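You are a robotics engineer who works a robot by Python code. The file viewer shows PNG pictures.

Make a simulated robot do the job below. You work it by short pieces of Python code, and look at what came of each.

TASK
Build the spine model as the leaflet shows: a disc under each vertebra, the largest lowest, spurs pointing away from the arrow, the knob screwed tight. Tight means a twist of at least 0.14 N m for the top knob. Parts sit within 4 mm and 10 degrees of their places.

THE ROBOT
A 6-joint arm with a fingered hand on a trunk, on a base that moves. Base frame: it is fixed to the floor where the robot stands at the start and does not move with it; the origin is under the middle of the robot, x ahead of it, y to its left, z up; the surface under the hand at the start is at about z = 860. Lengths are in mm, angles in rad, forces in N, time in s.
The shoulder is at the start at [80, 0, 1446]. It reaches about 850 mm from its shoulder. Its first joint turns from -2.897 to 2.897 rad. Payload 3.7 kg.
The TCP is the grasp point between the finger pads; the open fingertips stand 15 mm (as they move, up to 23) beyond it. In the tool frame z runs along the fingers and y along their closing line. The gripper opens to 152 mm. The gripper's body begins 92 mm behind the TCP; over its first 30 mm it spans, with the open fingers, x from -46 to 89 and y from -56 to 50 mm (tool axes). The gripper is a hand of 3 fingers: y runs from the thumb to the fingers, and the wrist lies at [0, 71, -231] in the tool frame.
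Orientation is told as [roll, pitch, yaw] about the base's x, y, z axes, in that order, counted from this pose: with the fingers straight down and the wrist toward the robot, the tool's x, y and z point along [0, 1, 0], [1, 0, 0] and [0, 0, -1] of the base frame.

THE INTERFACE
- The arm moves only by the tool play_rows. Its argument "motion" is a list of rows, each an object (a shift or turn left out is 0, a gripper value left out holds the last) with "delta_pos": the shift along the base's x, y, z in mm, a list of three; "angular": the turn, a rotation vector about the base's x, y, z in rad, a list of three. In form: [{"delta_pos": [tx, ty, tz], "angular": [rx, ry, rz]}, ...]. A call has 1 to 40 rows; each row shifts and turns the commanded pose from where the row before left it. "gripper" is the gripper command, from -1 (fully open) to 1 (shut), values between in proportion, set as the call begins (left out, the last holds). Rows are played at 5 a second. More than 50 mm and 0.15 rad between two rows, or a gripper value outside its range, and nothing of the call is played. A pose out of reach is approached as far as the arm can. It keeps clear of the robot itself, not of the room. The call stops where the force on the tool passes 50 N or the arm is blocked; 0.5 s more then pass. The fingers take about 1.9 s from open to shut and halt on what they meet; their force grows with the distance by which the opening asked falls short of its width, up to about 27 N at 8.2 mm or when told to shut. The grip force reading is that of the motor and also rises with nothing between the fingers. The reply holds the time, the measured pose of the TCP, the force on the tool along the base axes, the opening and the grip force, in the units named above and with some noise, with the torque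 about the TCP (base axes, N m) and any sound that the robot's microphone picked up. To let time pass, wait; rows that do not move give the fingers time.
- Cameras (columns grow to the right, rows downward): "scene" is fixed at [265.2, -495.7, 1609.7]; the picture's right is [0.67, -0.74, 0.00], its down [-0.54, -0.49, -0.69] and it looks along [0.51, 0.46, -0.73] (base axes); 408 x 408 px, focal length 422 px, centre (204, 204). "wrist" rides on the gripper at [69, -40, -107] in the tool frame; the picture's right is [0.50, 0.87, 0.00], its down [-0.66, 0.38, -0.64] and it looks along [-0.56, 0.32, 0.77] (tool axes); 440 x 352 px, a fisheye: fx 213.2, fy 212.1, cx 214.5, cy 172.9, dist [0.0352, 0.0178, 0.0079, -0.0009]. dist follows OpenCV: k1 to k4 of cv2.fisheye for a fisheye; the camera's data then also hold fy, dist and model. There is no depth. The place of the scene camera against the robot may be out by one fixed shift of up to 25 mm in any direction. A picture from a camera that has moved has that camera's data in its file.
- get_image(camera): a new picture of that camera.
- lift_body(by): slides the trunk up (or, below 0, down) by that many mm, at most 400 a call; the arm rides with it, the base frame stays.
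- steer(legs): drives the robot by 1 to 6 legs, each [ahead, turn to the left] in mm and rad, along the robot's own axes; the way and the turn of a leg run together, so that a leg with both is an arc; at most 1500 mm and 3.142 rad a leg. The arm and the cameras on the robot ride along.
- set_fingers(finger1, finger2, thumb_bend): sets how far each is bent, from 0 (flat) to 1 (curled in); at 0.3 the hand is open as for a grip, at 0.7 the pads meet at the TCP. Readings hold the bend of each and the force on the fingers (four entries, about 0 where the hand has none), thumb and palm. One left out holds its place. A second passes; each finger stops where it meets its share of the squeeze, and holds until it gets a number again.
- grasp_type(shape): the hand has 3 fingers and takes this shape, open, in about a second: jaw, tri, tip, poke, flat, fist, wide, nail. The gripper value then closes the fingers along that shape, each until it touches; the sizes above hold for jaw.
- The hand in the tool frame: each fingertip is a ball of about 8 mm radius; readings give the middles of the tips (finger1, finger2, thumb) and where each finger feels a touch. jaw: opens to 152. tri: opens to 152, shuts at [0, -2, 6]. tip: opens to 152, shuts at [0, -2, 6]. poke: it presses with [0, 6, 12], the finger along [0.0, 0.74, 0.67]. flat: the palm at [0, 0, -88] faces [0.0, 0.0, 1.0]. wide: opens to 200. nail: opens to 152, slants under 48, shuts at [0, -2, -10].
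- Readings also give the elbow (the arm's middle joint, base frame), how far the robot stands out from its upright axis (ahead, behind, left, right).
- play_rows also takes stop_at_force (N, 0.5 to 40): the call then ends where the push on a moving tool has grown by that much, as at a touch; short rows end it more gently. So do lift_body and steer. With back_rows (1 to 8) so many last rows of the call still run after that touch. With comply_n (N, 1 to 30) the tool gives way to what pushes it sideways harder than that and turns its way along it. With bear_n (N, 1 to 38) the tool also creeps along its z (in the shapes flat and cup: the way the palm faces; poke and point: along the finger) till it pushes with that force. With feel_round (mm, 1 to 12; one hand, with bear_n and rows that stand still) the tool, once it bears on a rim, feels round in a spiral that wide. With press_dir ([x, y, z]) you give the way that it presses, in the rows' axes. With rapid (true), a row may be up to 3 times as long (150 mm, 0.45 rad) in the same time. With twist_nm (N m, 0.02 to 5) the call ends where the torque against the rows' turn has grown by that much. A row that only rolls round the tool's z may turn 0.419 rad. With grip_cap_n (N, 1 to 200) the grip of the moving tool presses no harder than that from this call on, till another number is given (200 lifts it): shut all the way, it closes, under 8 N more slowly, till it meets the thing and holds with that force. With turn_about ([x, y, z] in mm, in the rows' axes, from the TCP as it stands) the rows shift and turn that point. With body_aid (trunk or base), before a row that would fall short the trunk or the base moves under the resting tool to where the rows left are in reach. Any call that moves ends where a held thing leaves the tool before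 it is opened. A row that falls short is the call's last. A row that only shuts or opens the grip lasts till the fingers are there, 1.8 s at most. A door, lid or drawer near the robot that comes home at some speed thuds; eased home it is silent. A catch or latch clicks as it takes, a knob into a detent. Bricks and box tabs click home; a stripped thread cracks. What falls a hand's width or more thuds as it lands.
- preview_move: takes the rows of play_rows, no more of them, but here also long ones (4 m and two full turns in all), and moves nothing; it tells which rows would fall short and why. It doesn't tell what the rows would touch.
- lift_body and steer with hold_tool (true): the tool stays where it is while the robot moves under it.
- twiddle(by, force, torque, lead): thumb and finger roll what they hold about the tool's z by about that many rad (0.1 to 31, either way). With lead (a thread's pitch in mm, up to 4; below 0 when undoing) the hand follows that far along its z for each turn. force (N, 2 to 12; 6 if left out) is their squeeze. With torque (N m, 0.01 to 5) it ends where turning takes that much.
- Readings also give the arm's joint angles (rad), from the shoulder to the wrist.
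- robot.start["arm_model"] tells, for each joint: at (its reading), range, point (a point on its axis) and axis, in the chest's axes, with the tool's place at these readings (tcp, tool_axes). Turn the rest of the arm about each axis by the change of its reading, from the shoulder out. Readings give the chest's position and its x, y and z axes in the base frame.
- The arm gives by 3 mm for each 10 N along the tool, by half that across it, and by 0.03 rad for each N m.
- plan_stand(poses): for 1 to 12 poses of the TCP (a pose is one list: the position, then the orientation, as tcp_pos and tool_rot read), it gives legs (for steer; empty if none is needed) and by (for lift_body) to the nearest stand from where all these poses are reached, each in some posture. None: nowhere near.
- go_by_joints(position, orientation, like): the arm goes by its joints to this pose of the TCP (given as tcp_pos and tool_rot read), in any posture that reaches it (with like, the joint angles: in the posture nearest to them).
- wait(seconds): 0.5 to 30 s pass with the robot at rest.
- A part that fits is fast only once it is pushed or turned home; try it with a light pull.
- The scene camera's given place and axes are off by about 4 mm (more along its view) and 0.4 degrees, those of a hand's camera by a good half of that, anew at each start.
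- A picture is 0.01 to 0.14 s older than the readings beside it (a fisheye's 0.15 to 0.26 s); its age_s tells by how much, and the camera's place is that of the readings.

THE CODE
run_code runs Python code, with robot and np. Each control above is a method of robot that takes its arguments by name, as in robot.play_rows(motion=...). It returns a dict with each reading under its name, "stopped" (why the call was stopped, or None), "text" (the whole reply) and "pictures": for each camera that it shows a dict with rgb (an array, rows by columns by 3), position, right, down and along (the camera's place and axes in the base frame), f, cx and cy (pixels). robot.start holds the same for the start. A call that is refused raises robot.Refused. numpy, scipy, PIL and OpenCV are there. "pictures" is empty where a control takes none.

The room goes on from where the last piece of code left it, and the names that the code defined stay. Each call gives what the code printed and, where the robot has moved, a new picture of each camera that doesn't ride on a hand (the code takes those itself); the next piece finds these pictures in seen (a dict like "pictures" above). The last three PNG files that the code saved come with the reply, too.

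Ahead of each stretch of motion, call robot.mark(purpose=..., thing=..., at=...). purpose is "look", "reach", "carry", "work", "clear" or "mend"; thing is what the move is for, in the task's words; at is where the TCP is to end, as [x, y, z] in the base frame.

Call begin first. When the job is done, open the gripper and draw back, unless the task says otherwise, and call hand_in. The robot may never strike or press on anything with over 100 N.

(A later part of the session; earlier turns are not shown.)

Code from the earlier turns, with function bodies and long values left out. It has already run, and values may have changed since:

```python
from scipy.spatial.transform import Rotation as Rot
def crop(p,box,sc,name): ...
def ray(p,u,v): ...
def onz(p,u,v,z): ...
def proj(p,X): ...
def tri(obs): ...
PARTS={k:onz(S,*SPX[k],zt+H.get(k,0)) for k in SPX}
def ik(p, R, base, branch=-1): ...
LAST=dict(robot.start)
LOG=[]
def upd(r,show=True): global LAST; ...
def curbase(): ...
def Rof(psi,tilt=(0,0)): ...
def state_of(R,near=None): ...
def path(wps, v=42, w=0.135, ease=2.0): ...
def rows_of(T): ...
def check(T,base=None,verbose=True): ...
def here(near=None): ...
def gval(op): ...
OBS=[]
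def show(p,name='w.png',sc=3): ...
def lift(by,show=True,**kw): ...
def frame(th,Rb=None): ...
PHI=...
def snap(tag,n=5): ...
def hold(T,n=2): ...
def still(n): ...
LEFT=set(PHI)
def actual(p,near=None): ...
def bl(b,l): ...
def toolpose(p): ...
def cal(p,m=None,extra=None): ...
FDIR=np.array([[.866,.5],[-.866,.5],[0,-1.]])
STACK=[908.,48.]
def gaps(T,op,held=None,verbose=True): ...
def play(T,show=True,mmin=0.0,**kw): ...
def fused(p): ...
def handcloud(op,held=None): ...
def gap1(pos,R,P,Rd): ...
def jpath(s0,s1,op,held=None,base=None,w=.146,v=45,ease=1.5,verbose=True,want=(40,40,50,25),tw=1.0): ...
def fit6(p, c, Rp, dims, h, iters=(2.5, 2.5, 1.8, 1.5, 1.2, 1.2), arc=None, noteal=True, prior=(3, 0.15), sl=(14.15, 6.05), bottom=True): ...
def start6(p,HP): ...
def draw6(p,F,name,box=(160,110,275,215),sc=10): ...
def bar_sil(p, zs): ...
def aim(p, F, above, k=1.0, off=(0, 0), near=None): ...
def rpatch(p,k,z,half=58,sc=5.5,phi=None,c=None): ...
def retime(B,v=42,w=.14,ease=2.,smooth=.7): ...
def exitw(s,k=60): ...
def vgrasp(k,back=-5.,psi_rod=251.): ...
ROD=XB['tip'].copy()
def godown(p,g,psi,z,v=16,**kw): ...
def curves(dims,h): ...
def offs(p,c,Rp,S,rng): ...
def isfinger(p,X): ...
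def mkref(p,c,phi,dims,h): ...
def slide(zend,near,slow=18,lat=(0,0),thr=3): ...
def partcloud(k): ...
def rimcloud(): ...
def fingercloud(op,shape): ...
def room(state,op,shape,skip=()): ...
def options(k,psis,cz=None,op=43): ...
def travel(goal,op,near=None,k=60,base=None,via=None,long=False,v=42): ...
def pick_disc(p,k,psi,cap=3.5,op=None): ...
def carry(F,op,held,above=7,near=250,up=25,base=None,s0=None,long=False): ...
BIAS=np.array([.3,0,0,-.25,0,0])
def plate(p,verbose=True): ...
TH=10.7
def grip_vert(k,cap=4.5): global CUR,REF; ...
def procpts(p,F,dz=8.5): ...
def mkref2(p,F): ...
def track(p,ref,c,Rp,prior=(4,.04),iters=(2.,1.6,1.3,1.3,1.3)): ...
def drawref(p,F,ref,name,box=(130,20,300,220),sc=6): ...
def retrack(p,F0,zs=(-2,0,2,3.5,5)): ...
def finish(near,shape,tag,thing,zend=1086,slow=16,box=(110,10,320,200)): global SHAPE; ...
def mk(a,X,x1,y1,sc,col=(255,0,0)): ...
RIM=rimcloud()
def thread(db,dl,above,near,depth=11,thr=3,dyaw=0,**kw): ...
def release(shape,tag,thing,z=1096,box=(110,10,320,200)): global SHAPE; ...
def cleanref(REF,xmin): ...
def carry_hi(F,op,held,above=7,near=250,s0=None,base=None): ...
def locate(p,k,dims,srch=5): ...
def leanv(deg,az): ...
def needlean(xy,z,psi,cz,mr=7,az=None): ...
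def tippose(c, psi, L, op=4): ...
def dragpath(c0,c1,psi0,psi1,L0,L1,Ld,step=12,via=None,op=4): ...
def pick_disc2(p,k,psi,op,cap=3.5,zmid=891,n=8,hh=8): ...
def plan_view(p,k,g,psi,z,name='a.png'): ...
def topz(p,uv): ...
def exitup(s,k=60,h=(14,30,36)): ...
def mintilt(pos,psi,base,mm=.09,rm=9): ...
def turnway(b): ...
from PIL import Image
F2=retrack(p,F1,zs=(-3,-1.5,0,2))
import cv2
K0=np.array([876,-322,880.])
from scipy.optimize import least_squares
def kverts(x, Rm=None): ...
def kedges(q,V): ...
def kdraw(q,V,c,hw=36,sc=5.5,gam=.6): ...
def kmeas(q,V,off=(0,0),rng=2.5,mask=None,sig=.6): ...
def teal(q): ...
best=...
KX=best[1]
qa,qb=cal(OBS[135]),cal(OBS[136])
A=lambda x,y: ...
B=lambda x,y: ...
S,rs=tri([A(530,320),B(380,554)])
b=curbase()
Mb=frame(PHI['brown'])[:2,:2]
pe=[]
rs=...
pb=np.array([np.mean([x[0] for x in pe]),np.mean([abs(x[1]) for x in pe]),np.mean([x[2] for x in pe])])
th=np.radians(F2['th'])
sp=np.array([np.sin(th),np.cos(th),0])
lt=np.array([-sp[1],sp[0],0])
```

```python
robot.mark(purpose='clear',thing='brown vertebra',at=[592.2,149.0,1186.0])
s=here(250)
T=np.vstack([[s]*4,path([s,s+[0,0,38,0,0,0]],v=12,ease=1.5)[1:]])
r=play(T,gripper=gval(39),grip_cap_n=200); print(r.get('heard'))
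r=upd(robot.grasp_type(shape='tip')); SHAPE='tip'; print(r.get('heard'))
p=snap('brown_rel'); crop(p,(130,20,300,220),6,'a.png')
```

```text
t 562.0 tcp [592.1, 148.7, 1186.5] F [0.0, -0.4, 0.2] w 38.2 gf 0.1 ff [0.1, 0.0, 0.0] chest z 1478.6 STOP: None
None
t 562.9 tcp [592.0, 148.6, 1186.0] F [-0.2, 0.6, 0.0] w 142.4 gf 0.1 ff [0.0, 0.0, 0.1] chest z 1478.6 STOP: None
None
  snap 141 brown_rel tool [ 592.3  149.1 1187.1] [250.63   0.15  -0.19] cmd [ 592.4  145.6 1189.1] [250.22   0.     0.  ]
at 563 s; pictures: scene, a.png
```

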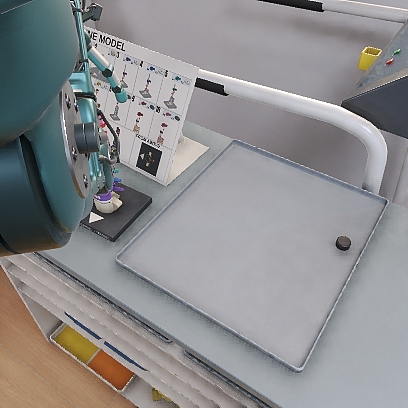

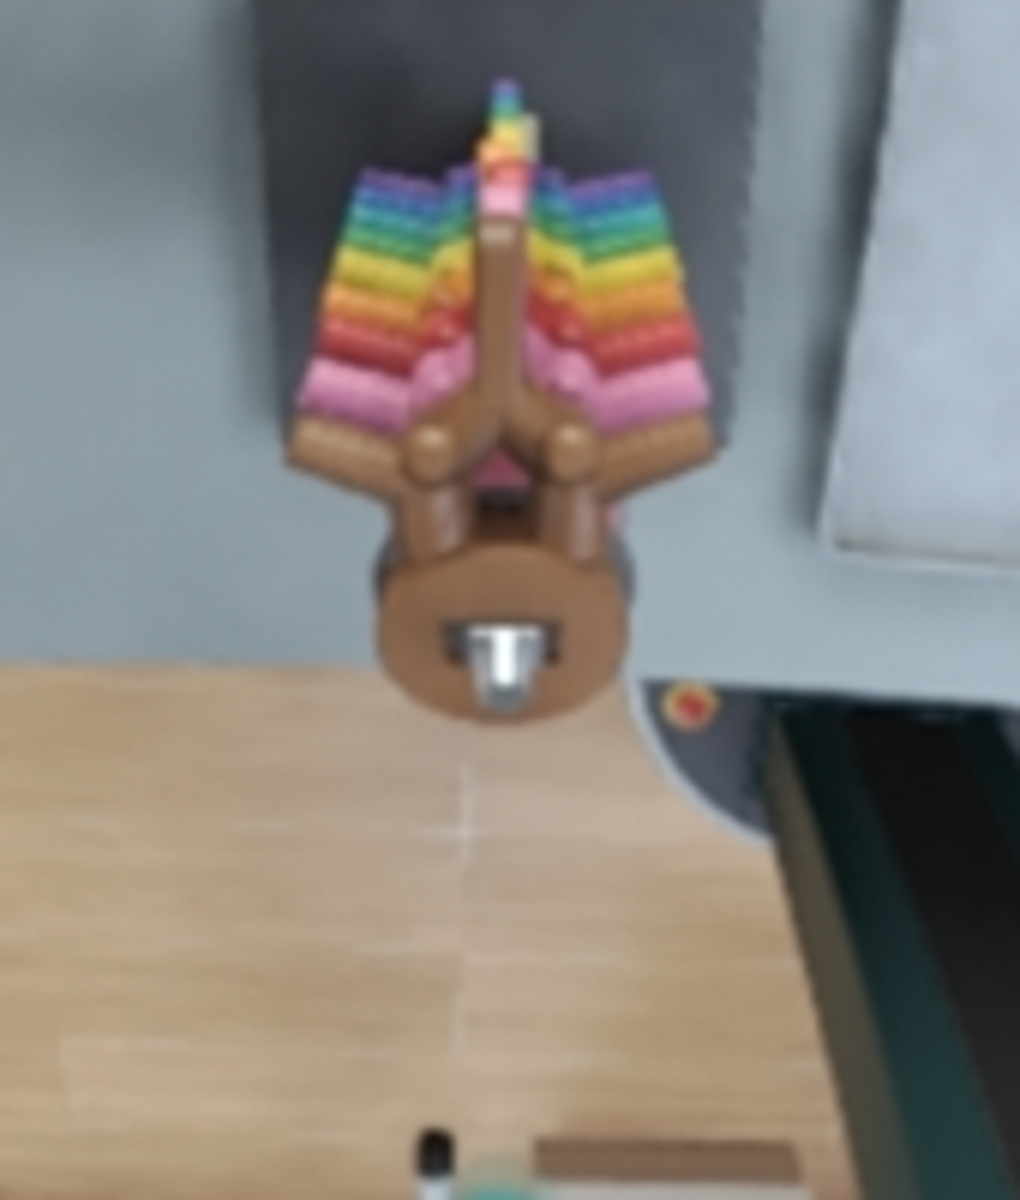

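```python
u,v=130+503/6-.5,20+634/6-.5
for z in (1144,1146,1148,1150): 
    X=onz(p,u,v,z); print(z,(frame(TH)[:2,:2].T@(X-ROD)[:2]).round(2))
s=here(250); CZ=1315.; dz=CZ-curbase()[3]
BIAS[:3]=[.6,-4.4,1.5]
goal=np.array([874,-324,905-dz,238.8,0,0])+np.r_[BIAS[:3],0,0,0]
d=goal[:2]-s[:2]; Ld=np.linalg.norm(d); d/=Ld
B=np.array([s,[*(s[:2]+d*60),s[2]+6,s[3],0,0],[*(s[:2]+d*150),s[2]-5,s[3]-2,0,0],goal])
T=retime(B,v=44,smooth=.6); check(T); gaps(T[:4],142); gaps(T,46)
for t in T: print(t.round(0),ik(t[:3],Rof(t[3]),curbase())[0].round(2))
print(robot.preview_move(motion=rows_of(T))['text'])
```

```text
1144 [-0.91  0.09]
1146 [0.11 0.09]
1148 [1.14 0.08]
1150 [2.16 0.07]
rows 15 joint margin 0.069 reach margin 21.1 max step 0.20 q end [ 0.32  0.93  0.    0.77  0.65 -1.44  1.94] elbow end [ 578. -342. 1302.] min elbow z 1220
   gaps: rod 51 stack 41 leaflet 225
   gaps: rod 20 stack 39 leaflet 212
[ 592.  146. 1189.  250.    0.    0.] [-0.78  0.75  0.    1.64  0.2  -1.71  2.93]
[ 598.  136. 1190.  250.    0.    0.] [-0.76  0.74  0.    1.66  0.21 -1.73  2.92]
[ 615.  108. 1193.  250.    0.    0.] [-0.69  0.72  0.    1.71  0.25 -1.77  2.89]
[ 637.   71. 1191.  250.    0.    0.] [-0.6   0.7   0.    1.77  0.31 -1.81  2.84]
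[ 659.   33. 1186.  249.    0.    0.] [-0.5   0.67  0.    1.8   0.36 -1.83  2.79]
[ 681.   -3. 1177.  248.    0.    0.] [-0.4   0.65  0.    1.8   0.41 -1.84  2.74]
[ 703.  -39. 1166.  247.    0.    0.] [-0.31  0.63  0.    1.79  0.45 -1.83  2.68]
[ 724.  -76. 1154.  246.    0.    0.] [-0.21  0.62  0.    1.76  0.49 -1.81  2.61]
[ 746. -112. 1142.  245.    0.    0.] [-0.12  0.62  0.    1.7   0.53 -1.79  2.53]
[ 767. -148. 1130.  244.    0.    0.] [-0.03  0.63  0.    1.62  0.56 -1.76  2.45]
[ 789. -184. 1118.  243.    0.    0.] [ 0.05  0.65  0.    1.53  0.58 -1.72  2.36]
[ 810. -220. 1106.  242.    0.    0.] [ 0.13  0.69  0.    1.4   0.6  -1.68  2.27]
[ 832. -256. 1094.  241.    0.    0.] [ 0.2   0.74  0.    1.25  0.62 -1.62  2.18]
[ 853. -292. 1082.  240.    0.    0.] [ 0.26  0.81  0.    1.05  0.63 -1.55  2.07]
[ 869. -319. 1073.  239.    0.    0.] [ 0.31  0.89  0.    0.85  0.64 -1.47  1.97]
[ 875. -328. 1070.  239.    0.    0.] [ 0.32  0.93  0.    0.77  0.65 -1.44  1.94]
every row is in reach
fingertips at the last pose, as now bent (base frame): [[915.0, -397.0, 1062.0], [791.0, -324.0, 1060.0], [918.0, -252.0, 1062.0]]
at 563 s; pictures: scene
```

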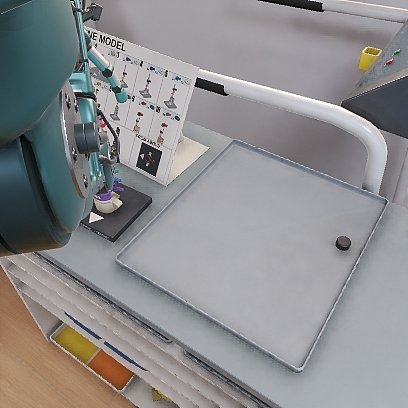

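```python
robot.mark(purpose='reach',thing='knob',at=[874,-324,883.0])
r=play(T,gripper=gval(44))
r=lift(dz+2)
r=upd(robot.wait(seconds=.5))
p=snap('knob_hover'); print(LAST['fingertips']); show(p,'a.png',3)
Image.fromarray(kdraw(p,kverts(np.r_[874,-324,882.5,KX[3:]]),K0,hw=60,sc=8)).save('b.png')
```

```text
t 566.5 tcp [874.1, -324.3, 1067.5] F [-0.1, 0.2, 0.3] w 44.8 gf 0.1 ff [0.0, 0.0, 0.0] chest z 1478.6 STOP: None
t 568.8 tcp [873.5, -323.5, 907.7] F [-0.6, 0.1, -0.2] w 44.8 gf 0.2 ff [0.0, 0.0, 0.0] chest z 1315.4 STOP: None
t 569.3 tcp [873.3, -324.5, 906.2] F [-0.16, 0.05, -0.34] w 44.8 gf 0.0 ff [0.1, 0.0, 0.1] chest z 1315.4 STOP: None
  snap 142 knob_hover tool [ 873.6 -323.8  906.4] [239.43   0.16   0.08] cmd [ 874.6 -328.4  908.5] [238.8   0.    0. ]
[[25.7, 14.5, 5.4], [-26.7, 14.9, 6.2], [0.2, -29.7, 6.3]]
at 569 s; pictures: scene, a.png, b.png
```

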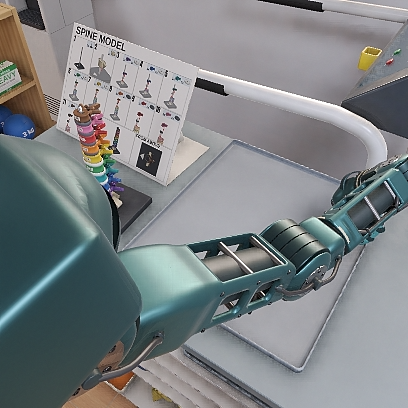

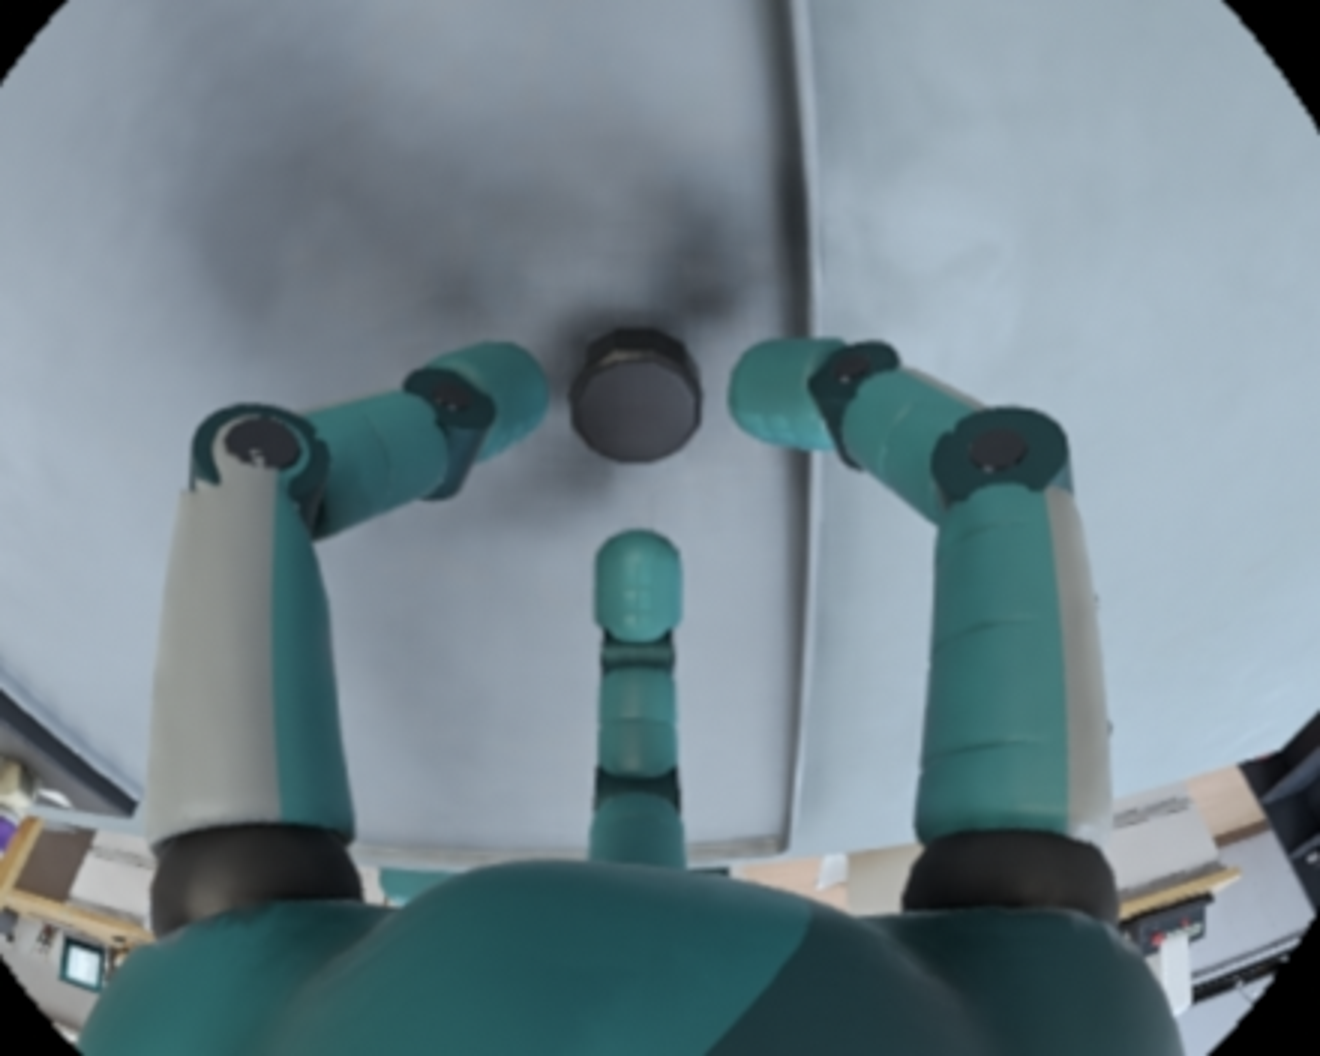

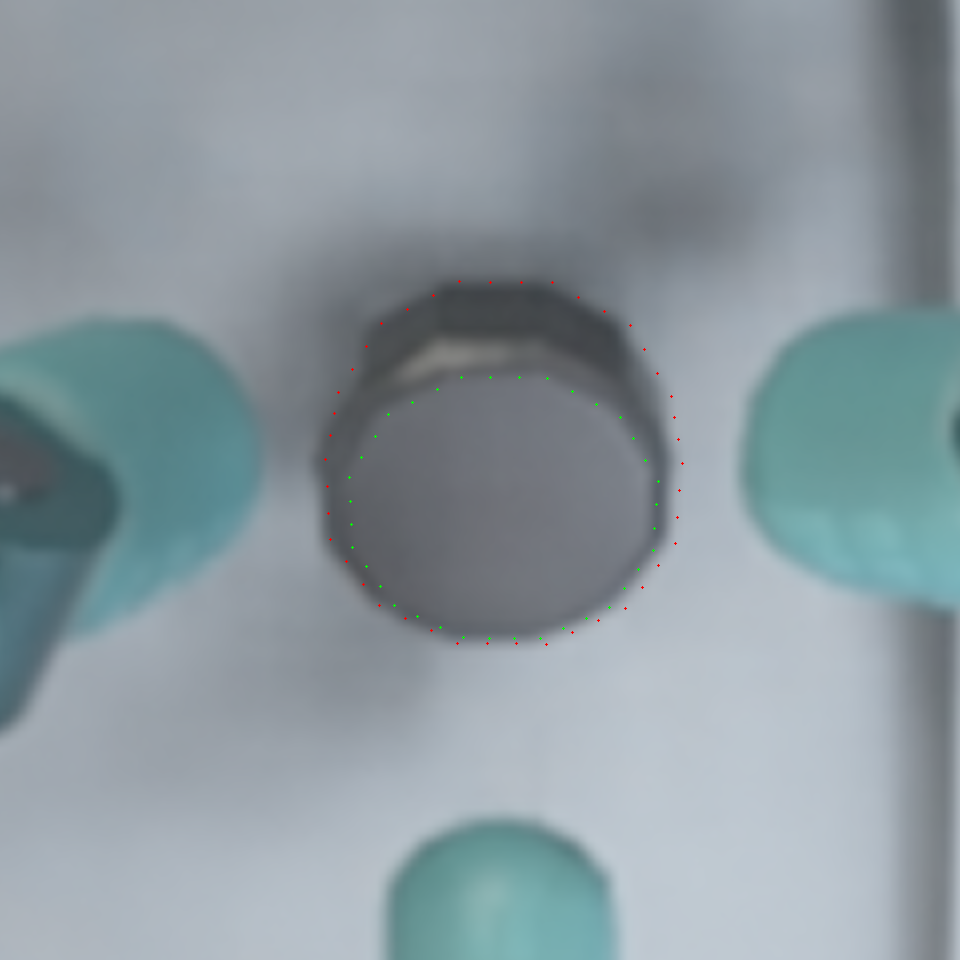

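```python
def kfit(qs,x0,free,its=(2.5,2,1.5,1.2),offs=None):
    x=np.array(x0,float)
    for rg in its:
        M=[kmeas(q,kverts(x),np.zeros(2),rng=rg,mask=teal(q)) for q in qs]
        def f(z):
            y=x.copy(); y[free]=z; V=kverts(y)
            return np.array([(proj(q,V[a]*(1-s)+V[b_]*s)-P)@n/.3 for q,m in zip(qs,M) for a,b_,s,P,n,w,k in m])
        s_=least_squares(f,x[free],loss='soft_l1'); x[free]=s_.x
    print('  kfit',x.round(2),'n',len(s_.fun),'rms px',(np.sqrt(np.mean(s_.fun**2))*.3).round(2)); return x
ph=p
for z in (880.5,882.5,884.5):
    x=kfit([p],np.r_[874,-323,z,KX[3:]],[0,1,3,4,5,6])
x=kfit([p],np.r_[874,-323,882.5,KX[3:]],[0,1,3,4,5,6]); KH=x
Image.fromarray(kdraw(p,kverts(x),K0,hw=40,sc=12)).save('b.png')
print('rim top',[onz(p,u/3,v/3,877).round(1) for u,v in ((808,200),(813,300),(811,520))],'foot',[onz(p,u/3,v/3,864.5).round(1) for u,v in ((788,200),(792,300),(795,520))])
print(actual(p,240).round(2))
```

```text
kfit [ 873.06 -323.24  880.5    15.19   16.25    2.16   15.38] n 47 rms px 0.35
  kfit [ 874.24 -323.27  882.5    15.04   15.99    2.11   15.19] n 47 rms px 0.35
  kfit [ 875.43 -323.31  884.5    14.98   15.76    2.1    14.96] n 47 rms px 0.35
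  kfit [ 874.24 -323.27  882.5    15.04   15.99    2.11   15.19] n 47 rms px 0.35
rim top [array([ 923.7, -359.7,  877. ]), array([ 901. , -363.3,  877. ]), array([ 836.3, -372.2,  877. ])] foot [array([ 920.9, -358.2,  864.5]), array([ 896.1, -361.5,  864.5]), array([ 825.7, -371.4,  864.5])]
[ 873.56 -323.8   906.43  239.43    0.16    0.08]
at 569 s; pictures: b.png
```

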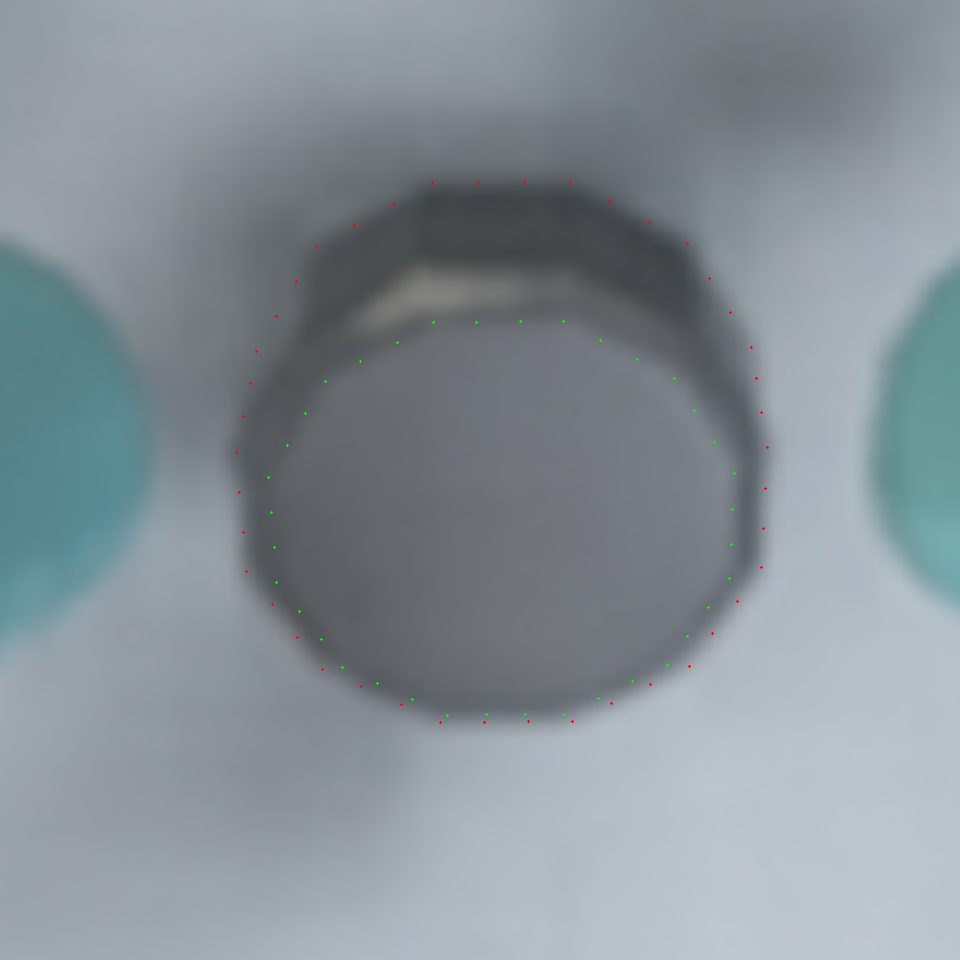

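```python
s=here(240); tgt=s+(np.array([874.2,-323.3,882.6,240,0,0])-actual(p,240))*[1,1,1,1,.5,.5]
mid=tgt.copy(); mid[2]=tgt[2]+13
r=play(hold(path([s,mid,tgt],v=9,ease=1.5),1))
p=snap('knob_at'); pa=p
x=kfit([pa],KH,[0,1,2,3]); t,R=toolpose(pa); print('in tool',(R.T@(x[:3]-t)).round(2),LAST['fingertips'])
x2=kfit([ph,pa],KH,[0,1,2,3,4,5,6])
Image.fromarray(kdraw(p,kverts(x),K0,hw=60,sc=8)).save('b.png')
```

```text
t 570.7 tcp [875.6, -324.1, 881.1] F [0.1, 1.0, 0.6] w 44.8 gf 0.1 ff [0.0, 0.1, 0.0] chest z 1315.4 STOP: None
  snap 143 knob_at tool [ 875.1 -323.3  881.7] [239.9   -0.26  -0.16] cmd [ 875.2 -327.9  884.7] [239.37  -0.08  -0.04]
  kfit [ 874.92 -323.54  881.82   13.62   15.99    2.11   15.19] n 46 rms px 0.36
in tool [-0.04  0.27 -0.12] [[25.7, 14.5, 5.4], [-26.7, 14.9, 6.2], [0.2, -29.7, 6.3]]
  kfit [ 869.42 -323.36  874.31   14.01   17.15    2.29   15.93] n 91 rms px 0.4
at 571 s; pictures: scene, b.png
```

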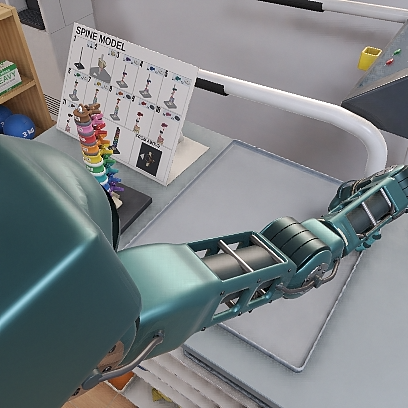

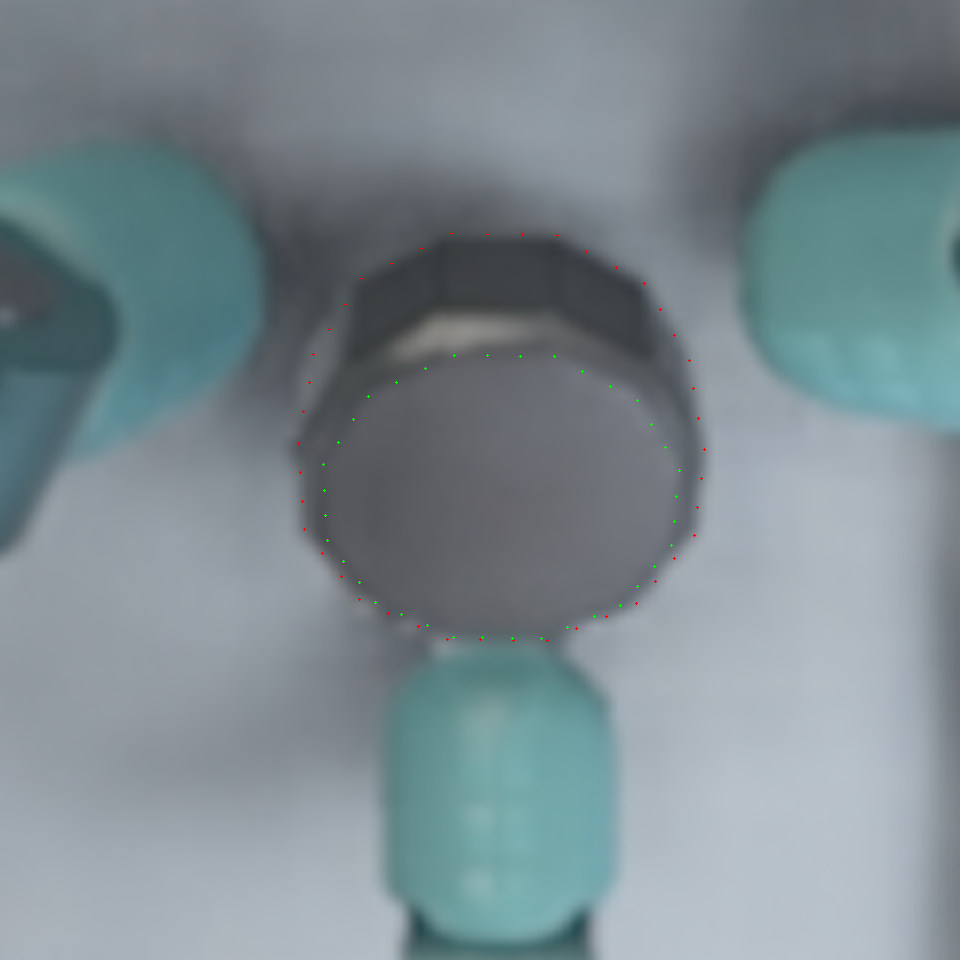

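```python
r=play(still(6),gripper=1,grip_cap_n=3.3); print(r['fingertips'],[np.hypot(*f[:2]).round(1) for f in r['fingertips']])
p=snap('knob_grip'); pg=p
xg=kfit([pg],x,[0,1,2,3]); t,R=toolpose(pg); print('in tool',(R.T@(xg[:3]-t)).round(2))
Image.fromarray(kdraw(p,kverts(xg),K0,hw=60,sc=8)).save('b.png')
```

```text
t 572.7 tcp [875.7, -324.2, 881.2] F [-0.17, 0.01, 0.14] w 29.1 gf 3.1 ff [2.7, 2.1, 2.9] chest z 1315.4 STOP: None
   | touch: [[14.0, 8.4, 5.8], [-12.7, 8.2, 6.0], [0.4, -14.8, 5.9]]
[[21.0, 11.2, 5.8], [-19.2, 11.8, 5.5], [0.6, -21.0, 6.2]] [np.float64(23.8), np.float64(22.5), np.float64(21.0)]
  snap 144 knob_grip tool [ 875.2 -323.4  881.7] [239.9   -0.23  -0.19] cmd [ 875.2 -327.9  884.7] [239.37  -0.08  -0.04]
  kfit [ 873.87 -324.09  883.12   15.47   15.99    2.11   15.19] n 33 rms px 0.47
in tool [-0.78  1.22 -1.44]
at 573 s; pictures: scene, b.png
```

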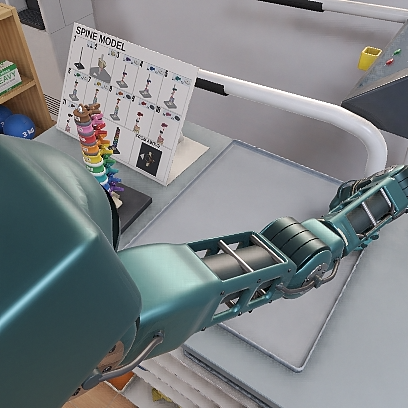

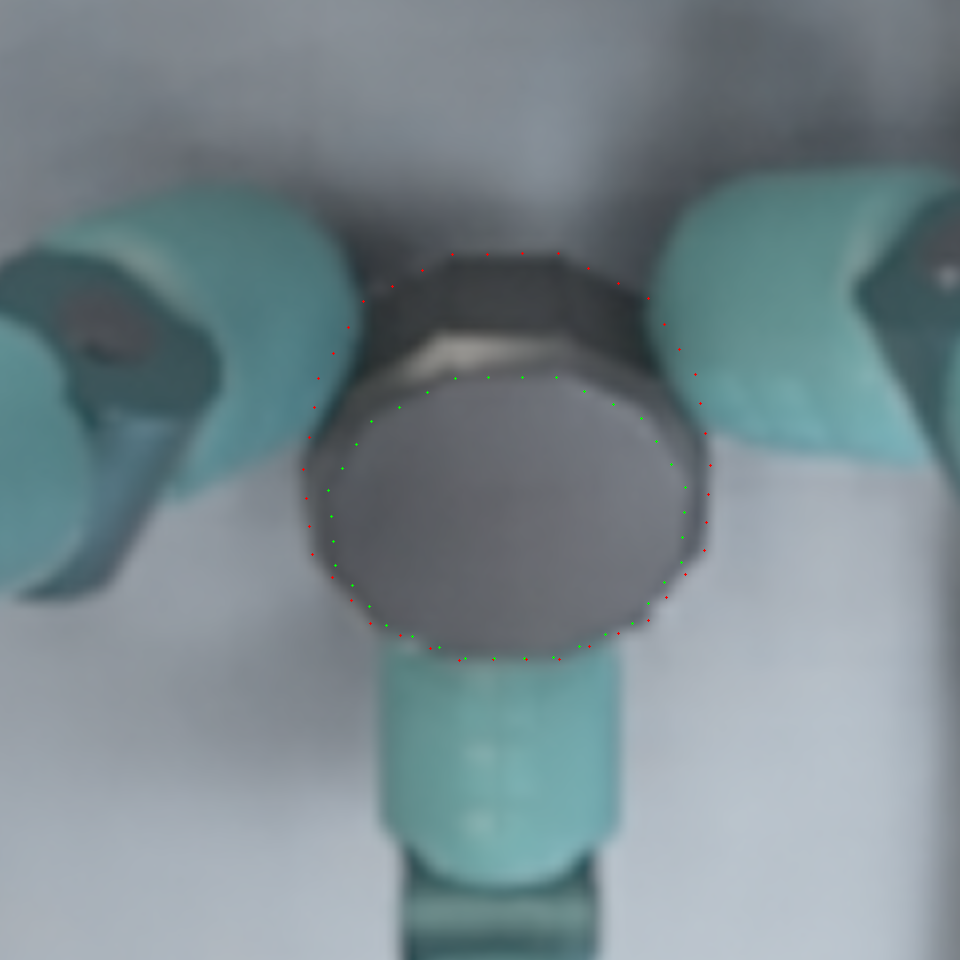

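```python
pg2=snap('knob_grip2',n=16)
def enh(q,c=(212,158),hw=34,sc=12,lo=5,hi=150):
    g=np.arange(-hw,hw,1/sc); U,W=np.meshgrid(c[0]+g,c[1]+g)
    t=cv2.remap(np.asarray(q['rgb'],np.float32),U.astype(np.float32),W.astype(np.float32),cv2.INTER_LANCZOS4)
    return (255*np.clip((t-lo)/(hi-lo),0,1)**.75).astype(np.uint8).copy()
c=np.round(proj(pa,x[:3]-[0,0,4])); print(c)
Image.fromarray(np.hstack([enh(pa,c),enh(pg2,c)])).save('a.png')
```

```text
  snap 145 knob_grip2 tool [ 875.2 -323.4  881.7] [239.9   -0.23  -0.19] cmd [ 875.2 -327.9  884.7] [239.37  -0.08  -0.04]
[212. 155.]
at 573 s; pictures: a.png
```

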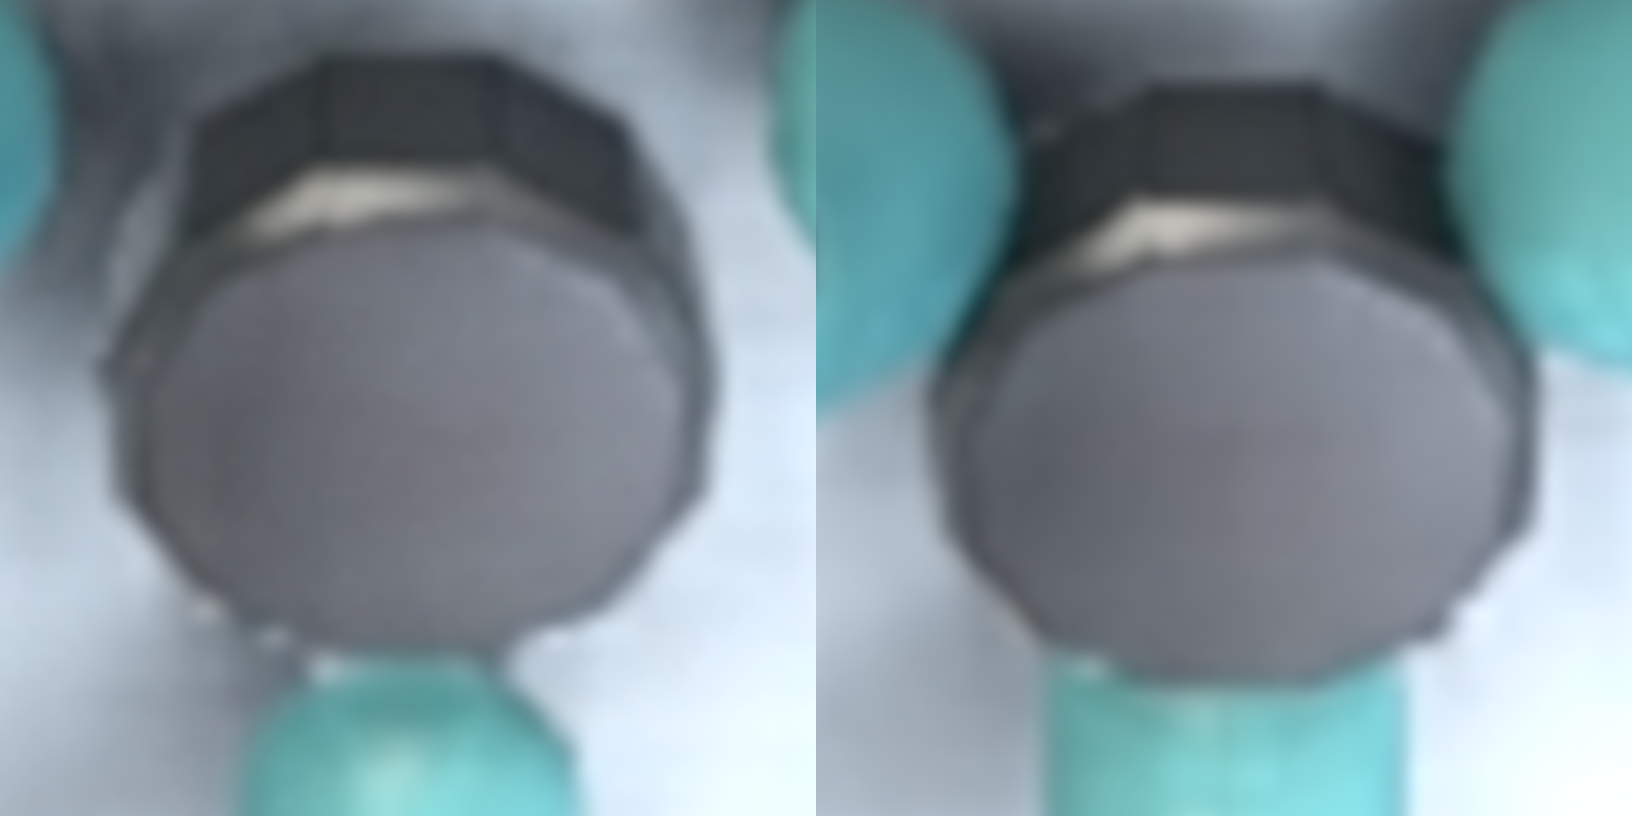

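```python
rays={}
for i in (130,132,64,69,63,68,108,129,107,142,143):
    q=cal(OBS[i]); x0=KH.copy(); x0[3]=14.5
    if i in best[2]:
        uv=proj(q,KX[:3])+best[2][i]; x0[:3]=onz(q,*uv,882.5)
    elif i in (108,129,107):
        x0[:3]=onz(q,*(proj(q,np.array([874.75,-323.6,884.2]))+[1.5,0]),882.5)
    elif i==143: x0[:3]=onz(q,*proj(q,x[:3]),882.5)
    try:
        print(i,end=''); y=kfit([q],x0,[0,1,2],its=(2.5,2,1.5,1.2)); rays[i]=(q,*proj(q,y[:3]),np.linalg.norm(y[:3]-q['position']))
    except Exception as e: print(e)
for sel in ([130,132,64,69,63,68,142,143],[130,64,69,63,68,142,143],[130,69,68,142,143],[130,64,63,142,143]):
    X,rs=tri([rays[i][:3] for i in sel]); print(sel,X.round(2),[r_.round(1).tolist() for r_ in rs]); print('   R implied',[round(15.99*np.linalg.norm(X-rays[i][0]['position'])/rays[i][3],2) for i in sel])
for i in rays:
    q=rays[i][0]; d=ray(*rays[i][:3]); print(i,'az %.0f el %.0f'%(np.degrees(np.arctan2(d[1],d[0])),np.degrees(np.arcsin(-d[2]))),onz(*rays[i][:3],882.5).round(1),onz(*rays[i][:3],885).round(1))
```

```text
130  kfit [ 873.19 -324.09  881.9    14.5    15.99    2.11   15.19] n 72 rms px 0.22
132  kfit [ 869.79 -324.97  883.22   14.5    15.99    2.11   15.19] n 72 rms px 0.38
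64  kfit [ 872.57 -324.33  883.78   14.5    15.99    2.11   15.19] n 35 rms px 0.17
69  kfit [ 878.1  -326.23  884.15   14.5    15.99    2.11   15.19] n 33 rms px 0.44
63  kfit [ 872.94 -324.14  881.88   14.5    15.99    2.11   15.19] n 31 rms px 0.31
68  kfit [ 878.05 -326.47  883.05   14.5    15.99    2.11   15.19] n 38 rms px 0.29
108  kfit [ 875.67 -324.5   884.53   14.5    15.99    2.11   15.19] n 24 rms px 0.34
129  kfit [ 872.07 -322.85  881.49   14.5    15.99    2.11   15.19] n 22 rms px 0.18
107  kfit [ 874.77 -325.16  883.61   14.5    15.99    2.11   15.19] n 16 rms px 0.32
142  kfit [ 874.28 -323.26  882.55   14.5    15.99    2.11   15.19] n 47 rms px 0.35
143  kfit [ 874.93 -323.54  881.88   14.5    15.99    2.11   15.19] n 45 rms px 0.34
[130, 132, 64, 69, 63, 68, 142, 143] [ 875.49 -323.36  885.91] [[-1.5, -2.0], [-3.6, -7.8], [-0.4, 0.4], [-1.8, 1.0], [0.1, 1.4], [-1.3, 0.8], [0.1, 1.0], [-0.3, 3.2]]
   R implied [np.float64(15.42), np.float64(15.47), np.float64(15.62), np.float64(15.64), np.float64(15.59), np.float64(15.62), np.float64(15.62), np.float64(15.55)]
[130, 64, 69, 63, 68, 142, 143] [ 876.41 -323.44  885.96] [[-2.3, -3.4], [-0.2, -0.2], [-0.8, 0.3], [0.2, 0.7], [-0.5, 0.1], [0.2, -0.1], [-0.2, 2.1]]
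   R implied [np.float64(15.39), np.float64(15.54), np.float64(15.66), np.float64(15.53), np.float64(15.64), np.float64(15.56), np.float64(15.48)]
[130, 69, 68, 142, 143] [ 876.35 -323.38  886.13] [[-2.3, -3.3], [-0.7, 0.4], [-0.4, 0.2], [0.1, 0.1], [-0.3, 2.3]]
   R implied [np.float64(15.37), np.float64(15.65), np.float64(15.63), np.float64(15.55), np.float64(15.47)]
[130, 64, 63, 142, 143] [ 874.83 -323.64  884.02] [[-1.3, -1.6], [-0.6, -1.3], [-0.0, 0.4], [0.5, 0.4], [0.2, 2.2]]
   R implied [np.float64(15.67), np.float64(15.78), np.float64(15.74), np.float64(15.82), np.float64(15.79)]
130 az -145 el 73 [ 873.3 -324.   882.5] [ 873.9 -323.6  885. ]
132 az -123 el 59 [ 869.6 -325.3  882.5] [ 870.4 -324.1  885. ]
64 az -168 el 32 [ 870.5 -324.8  882.5] [ 874.5 -323.9  885. ]
69 az -67 el 35 [ 879.  -328.4  882.5] [ 877.6 -325.1  885. ]
63 az -169 el 42 [ 873.6 -324.   882.5] [ 876.3 -323.5  885. ]
68 az -66 el 44 [ 878.3 -327.   882.5] [ 877.2 -324.6  885. ]
108 az -124 el 35 [ 874.  -326.9  882.5] [ 876.  -323.9  885. ]
129 az 173 el 44 [ 873.1 -323.   882.5] [ 875.6 -323.3  885. ]
107 az -123 el 43 [ 874.1 -326.1  882.5] [ 875.6 -323.9  885. ]
142 az 178 el 59 [ 874.3 -323.3  882.5] [ 875.7 -323.3  885. ]
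143 az 180 el 54 [ 875.4 -323.5  882.5] [ 877.2 -323.6  885. ]
at 573 s; pictures: none, as the robot has not moved
```

```python
KCT=np.array([.7,.7,-3.5]); KB=17.2; STACK[0]=1150
up=1478.5-curbase()[3]; base=(*curbase()[:3],1478.5)
s0=here(240)+[0,0,up,0,0,0]
PSI=286.; R_=Rof(PSI); aim=np.r_[ROD[:2]+bl(.2,.5),ROD[2]+23]
want=np.r_[aim-R_@np.r_[KCT[:2],KB],PSI,0,0]+np.array([.4,-3.9,2.2,-.4,0,0])
d=s0[:2]-want[:2]; Ld=np.linalg.norm(d); d/=Ld; f=lambda l:want[3]+(s0[3]-want[3])*l/Ld
B=path([s0,[*(want[:2]+d*110),want[2]-4,f(95),0,0],[*(want[:2]+d*25),want[2]+2,f(15),0,0],want],v=10,w=.03,ease=.01)
T=retime(B,w=.143,v=44,smooth=.35); check(T,base); gaps(T,30,(16,18)); print(want.round(1))
print(T.round(0)[:,:4])
print(robot.preview_move(motion=rows_of(T))['text'])
```

```text
rows 16 joint margin 0.033 reach margin 13.4 max step 0.20 q end [-0.71  0.84  0.    1.5   0.6  -1.86  2.46] elbow end [ 473.  -81. 1277.] min elbow z 1239
   gaps: rod 24 stack 36 leaflet 226
[ 593.8  145.7 1204.2  285.6    0.     0. ]
[[ 875. -328. 1048.  239.]
 [ 871. -320. 1053.  240.]
 [ 857. -297. 1069.  243.]
 [ 838. -266. 1088.  246.]
 [ 819. -234. 1106.  249.]
 [ 800. -201. 1123.  253.]
 [ 780. -168. 1139.  256.]
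 [ 760. -134. 1153.  260.]
 [ 740. -100. 1165.  263.]
 [ 720.  -66. 1176.  266.]
 [ 699.  -31. 1185.  270.]
 [ 678.    4. 1193.  273.]
 [ 657.   39. 1199.  276.]
 [ 636.   75. 1203.  280.]
 [ 615.  110. 1206.  283.]
 [ 599.  137. 1205.  285.]
 [ 594.  146. 1204.  286.]]
every row is in reach
fingertips at the last pose, as now bent (base frame): [[616.0, 145.0, 1032.0], [578.0, 134.0, 1032.0], [587.0, 171.0, 1032.0]]
at 573 s; pictures: scene
```

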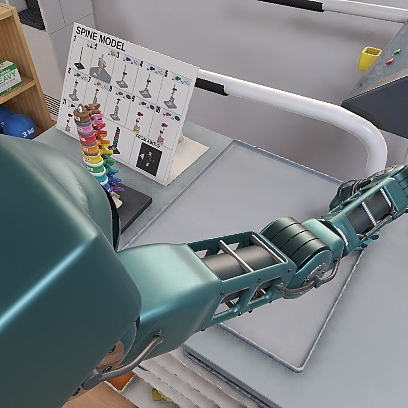

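```python
robot.mark(purpose='carry',thing='knob',at=[594.0,148.8,1178.0])
r=lift(up); assert r['stopped'] is None and r['grip_width']>24
s0=here(240); nout=np.array([-d[1],d[0]]); nout*=np.sign(nout[0])
B=path([s0,[*(want[:2]+d*250+nout*28),want[2]-55,f(290),0,0],[*(want[:2]+d*110+nout*18),want[2]-4,f(125),0,0],[*(want[:2]+d*25+nout*3),want[2]+2,f(20),0,0],want],v=10,w=.03,ease=.01)
T=retime(B,w=.143,v=44,smooth=.35); check(T); g=gaps(T,30,(16,18)); assert min(g)>15
r=play(hold(T,3))
p=snap('knob_over',n=12); po=p; print(LAST['fingertips'],LAST['joints allow a turn about the tool\'s z of'] if 'joints allow a turn about the tool\'s z of' in LAST else '')
crop(p,(150,50,280,210),8,'a.png')
Image.fromarray(np.hstack([enh(pg2,c),enh(po,c)])).save('b.png')
```

```text
t 575.2 tcp [875.0, -323.6, 1044.4] F [0.4, 0.2, 0.3] w 29.3 gf 3.3 ff [2.4, 2.4, 2.4] chest z 1478.1 STOP: None
   | touch: [[14.2, 7.7, 5.0], [-14.3, 7.8, 6.7], [0.4, -14.5, 6.0]]
rows 16 joint margin 0.102 reach margin 14.5 max step 0.17 q end [-0.71  0.84  0.    1.5   0.6  -1.86  2.47] elbow end [ 473.  -81. 1277.] min elbow z 1240
   gaps: rod 24 stack 36 leaflet 195
t 579.1 tcp [592.5, 150.2, 1201.9] F [-0.46, -0.13, -0.14] w 27.7 gf 3.5 ff [3.2, 3.0, 2.6] chest z 1478.1 STOP: None
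   | touch: [[14.2, 7.2, 6.1], [-12.8, 8.0, 6.4], [0.8, -15.3, 6.4]]
  snap 146 knob_over tool [ 593.4  150.1 1201.3] [285.99   0.21   0.11] cmd [ 593.8  145.7 1204.2] [285.6   0.    0. ]
[[19.0, 11.5, 6.8], [-19.2, 11.8, 5.5], [0.8, -22.0, 6.0]] [0.698, -0.349]
at 579 s; pictures: scene, a.png, b.png
```

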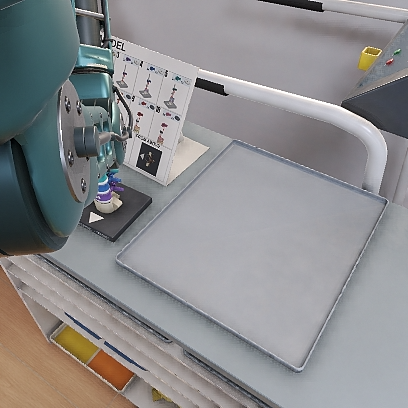

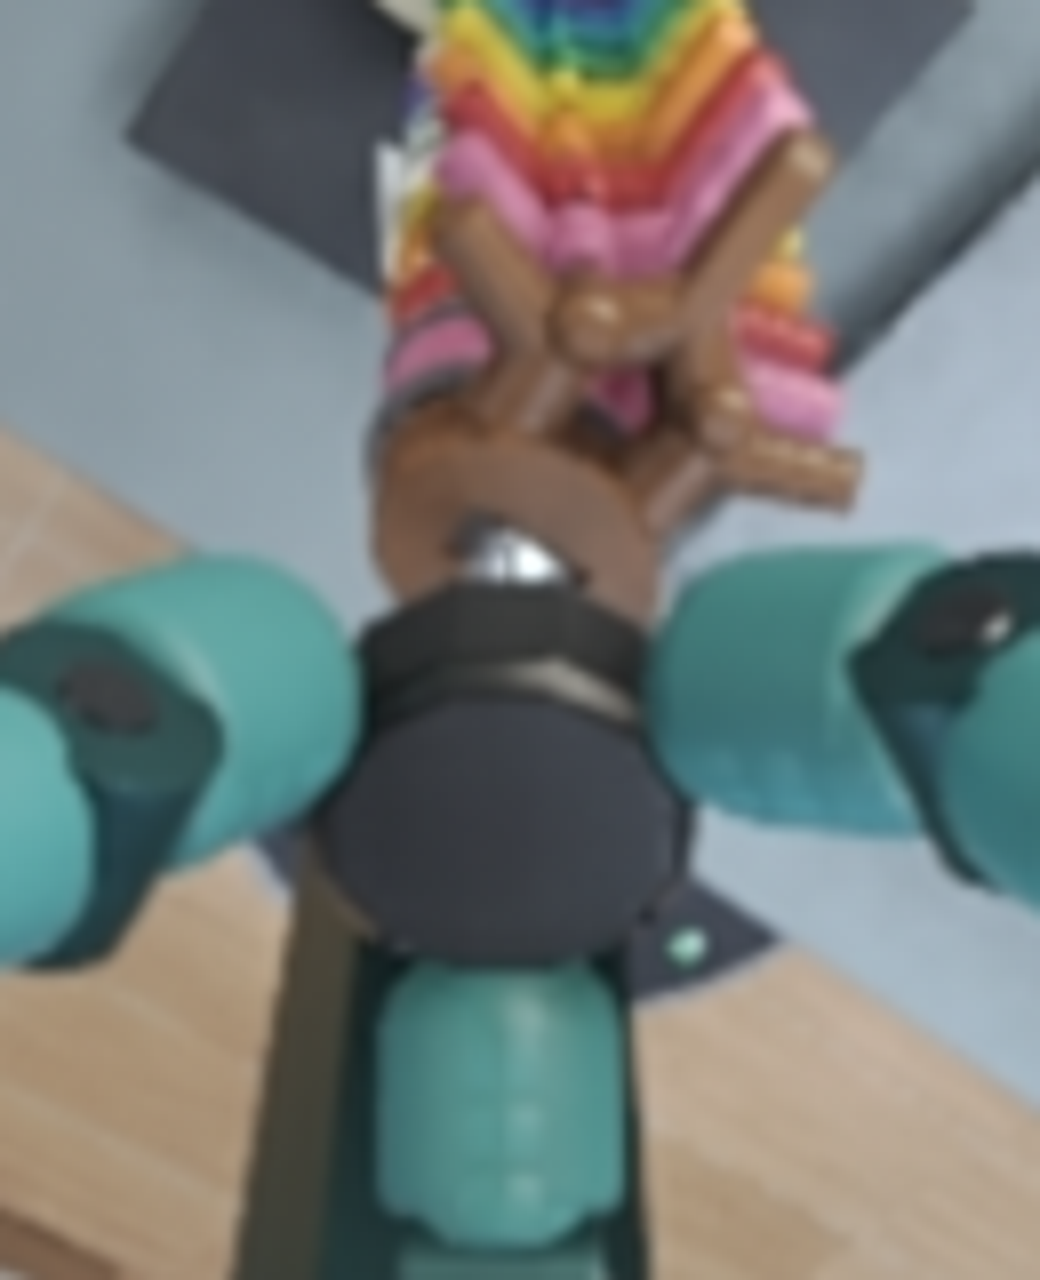

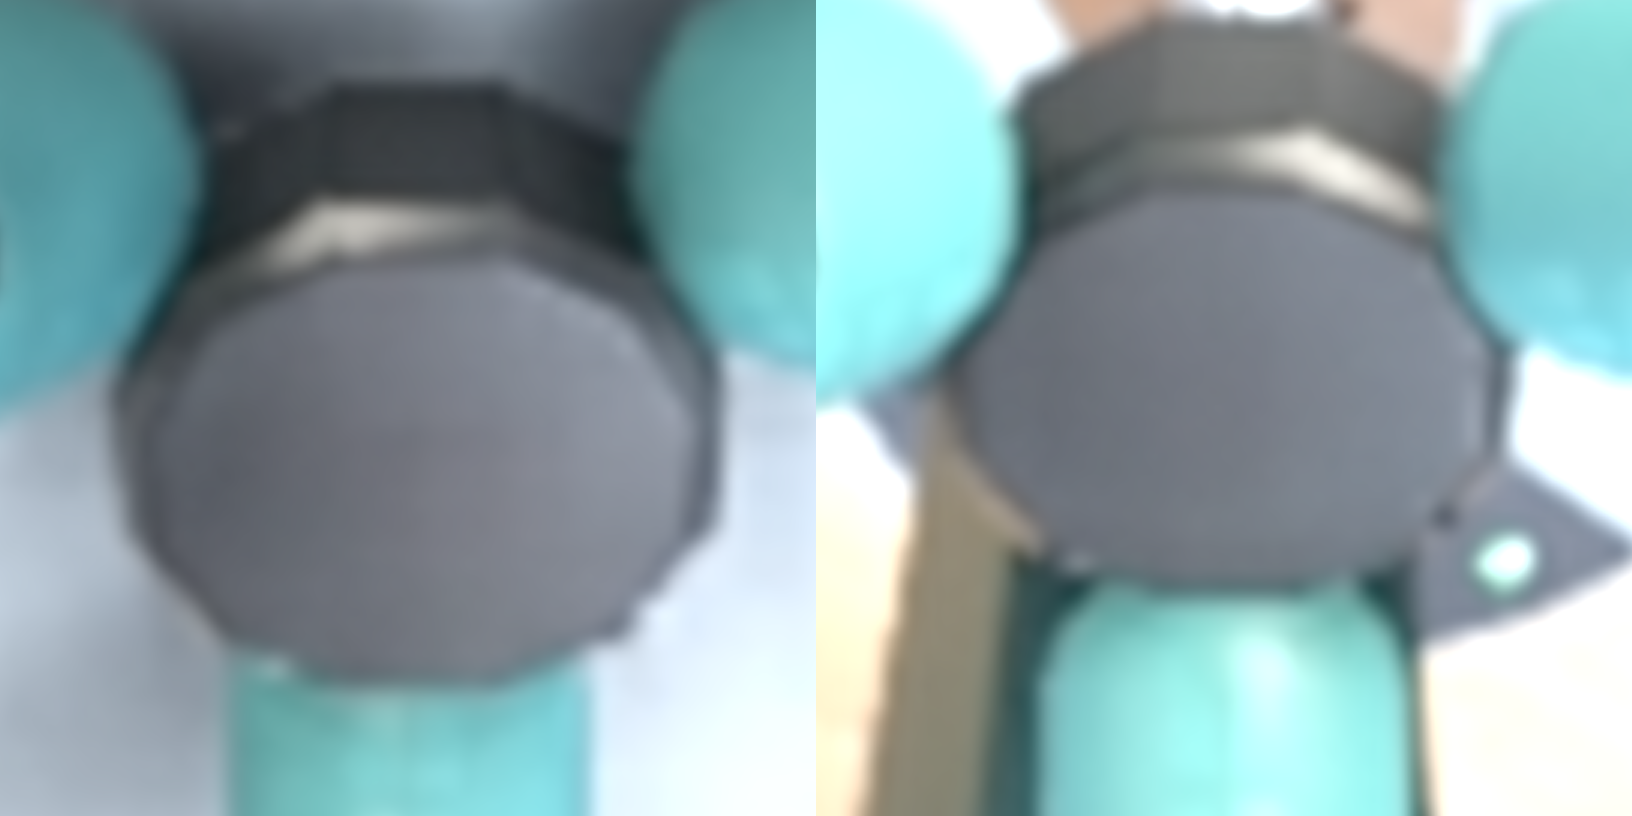

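```python
print([ (l['t'],l['grip_width']) for l in LOG[-4:]])
# camera in tool frame
def intool(q):
    t,R=toolpose(q); z=dict(q); z.update(position=R.T@(q['position']-t),right=R.T@q['right'],down=R.T@q['down'],along=R.T@q['along']); return z
FL=np.diag([1,-1,-1.])  # knob frame (z up) -> tool
def KV(z,dm):
    V=kverts(np.r_[0,0,0,z[3],dm]); return (V@FL.T)@Rot.from_rotvec(np.radians([z[4],z[5],0])).as_matrix().T+z[:3]
DM=np.array([15.55,2.05,14.8])
def draw_all(q,z,dm,c=(212,155),hw=34,sc=14,lo=5,hi=170):
    t=enh(q,c,hw,sc,lo,hi); V=KV(z,dm); uv=(proj(q,V)-np.array(c)+hw)*sc
    for k in range(36): cv2.circle(t,(int(round(uv[k,0])),int(round(uv[k,1]))),3,[(0,255,0),(255,255,0),(255,0,0)][k//12],-1)
    return t
qa,qg,qo=intool(pa),intool(pg2),intool(po)
t,R=toolpose(pa); v0=R.T@np.array([np.cos(np.radians(14.5)),np.sin(np.radians(14.5)),0]); yaw0=np.degrees(np.arctan2(-v0[1],v0[0]))%30; print(yaw0)
za=np.array([1.85,-.85,-3.1,yaw0,0,0]); zg=np.array([.73,.36,-3.5,yaw0,0,0]); zo=np.array([.5,.5,4.5,yaw0,0,0])
Image.fromarray(np.hstack([draw_all(qg,zg,DM),draw_all(qo,zo,DM)])).save('b.png')
```

```text
[(570.7, 44.8), (572.7, 29.1), (575.2, 29.3), (579.1, 27.7)]
14.602091421321703
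at 579 s; pictures: b.png
```

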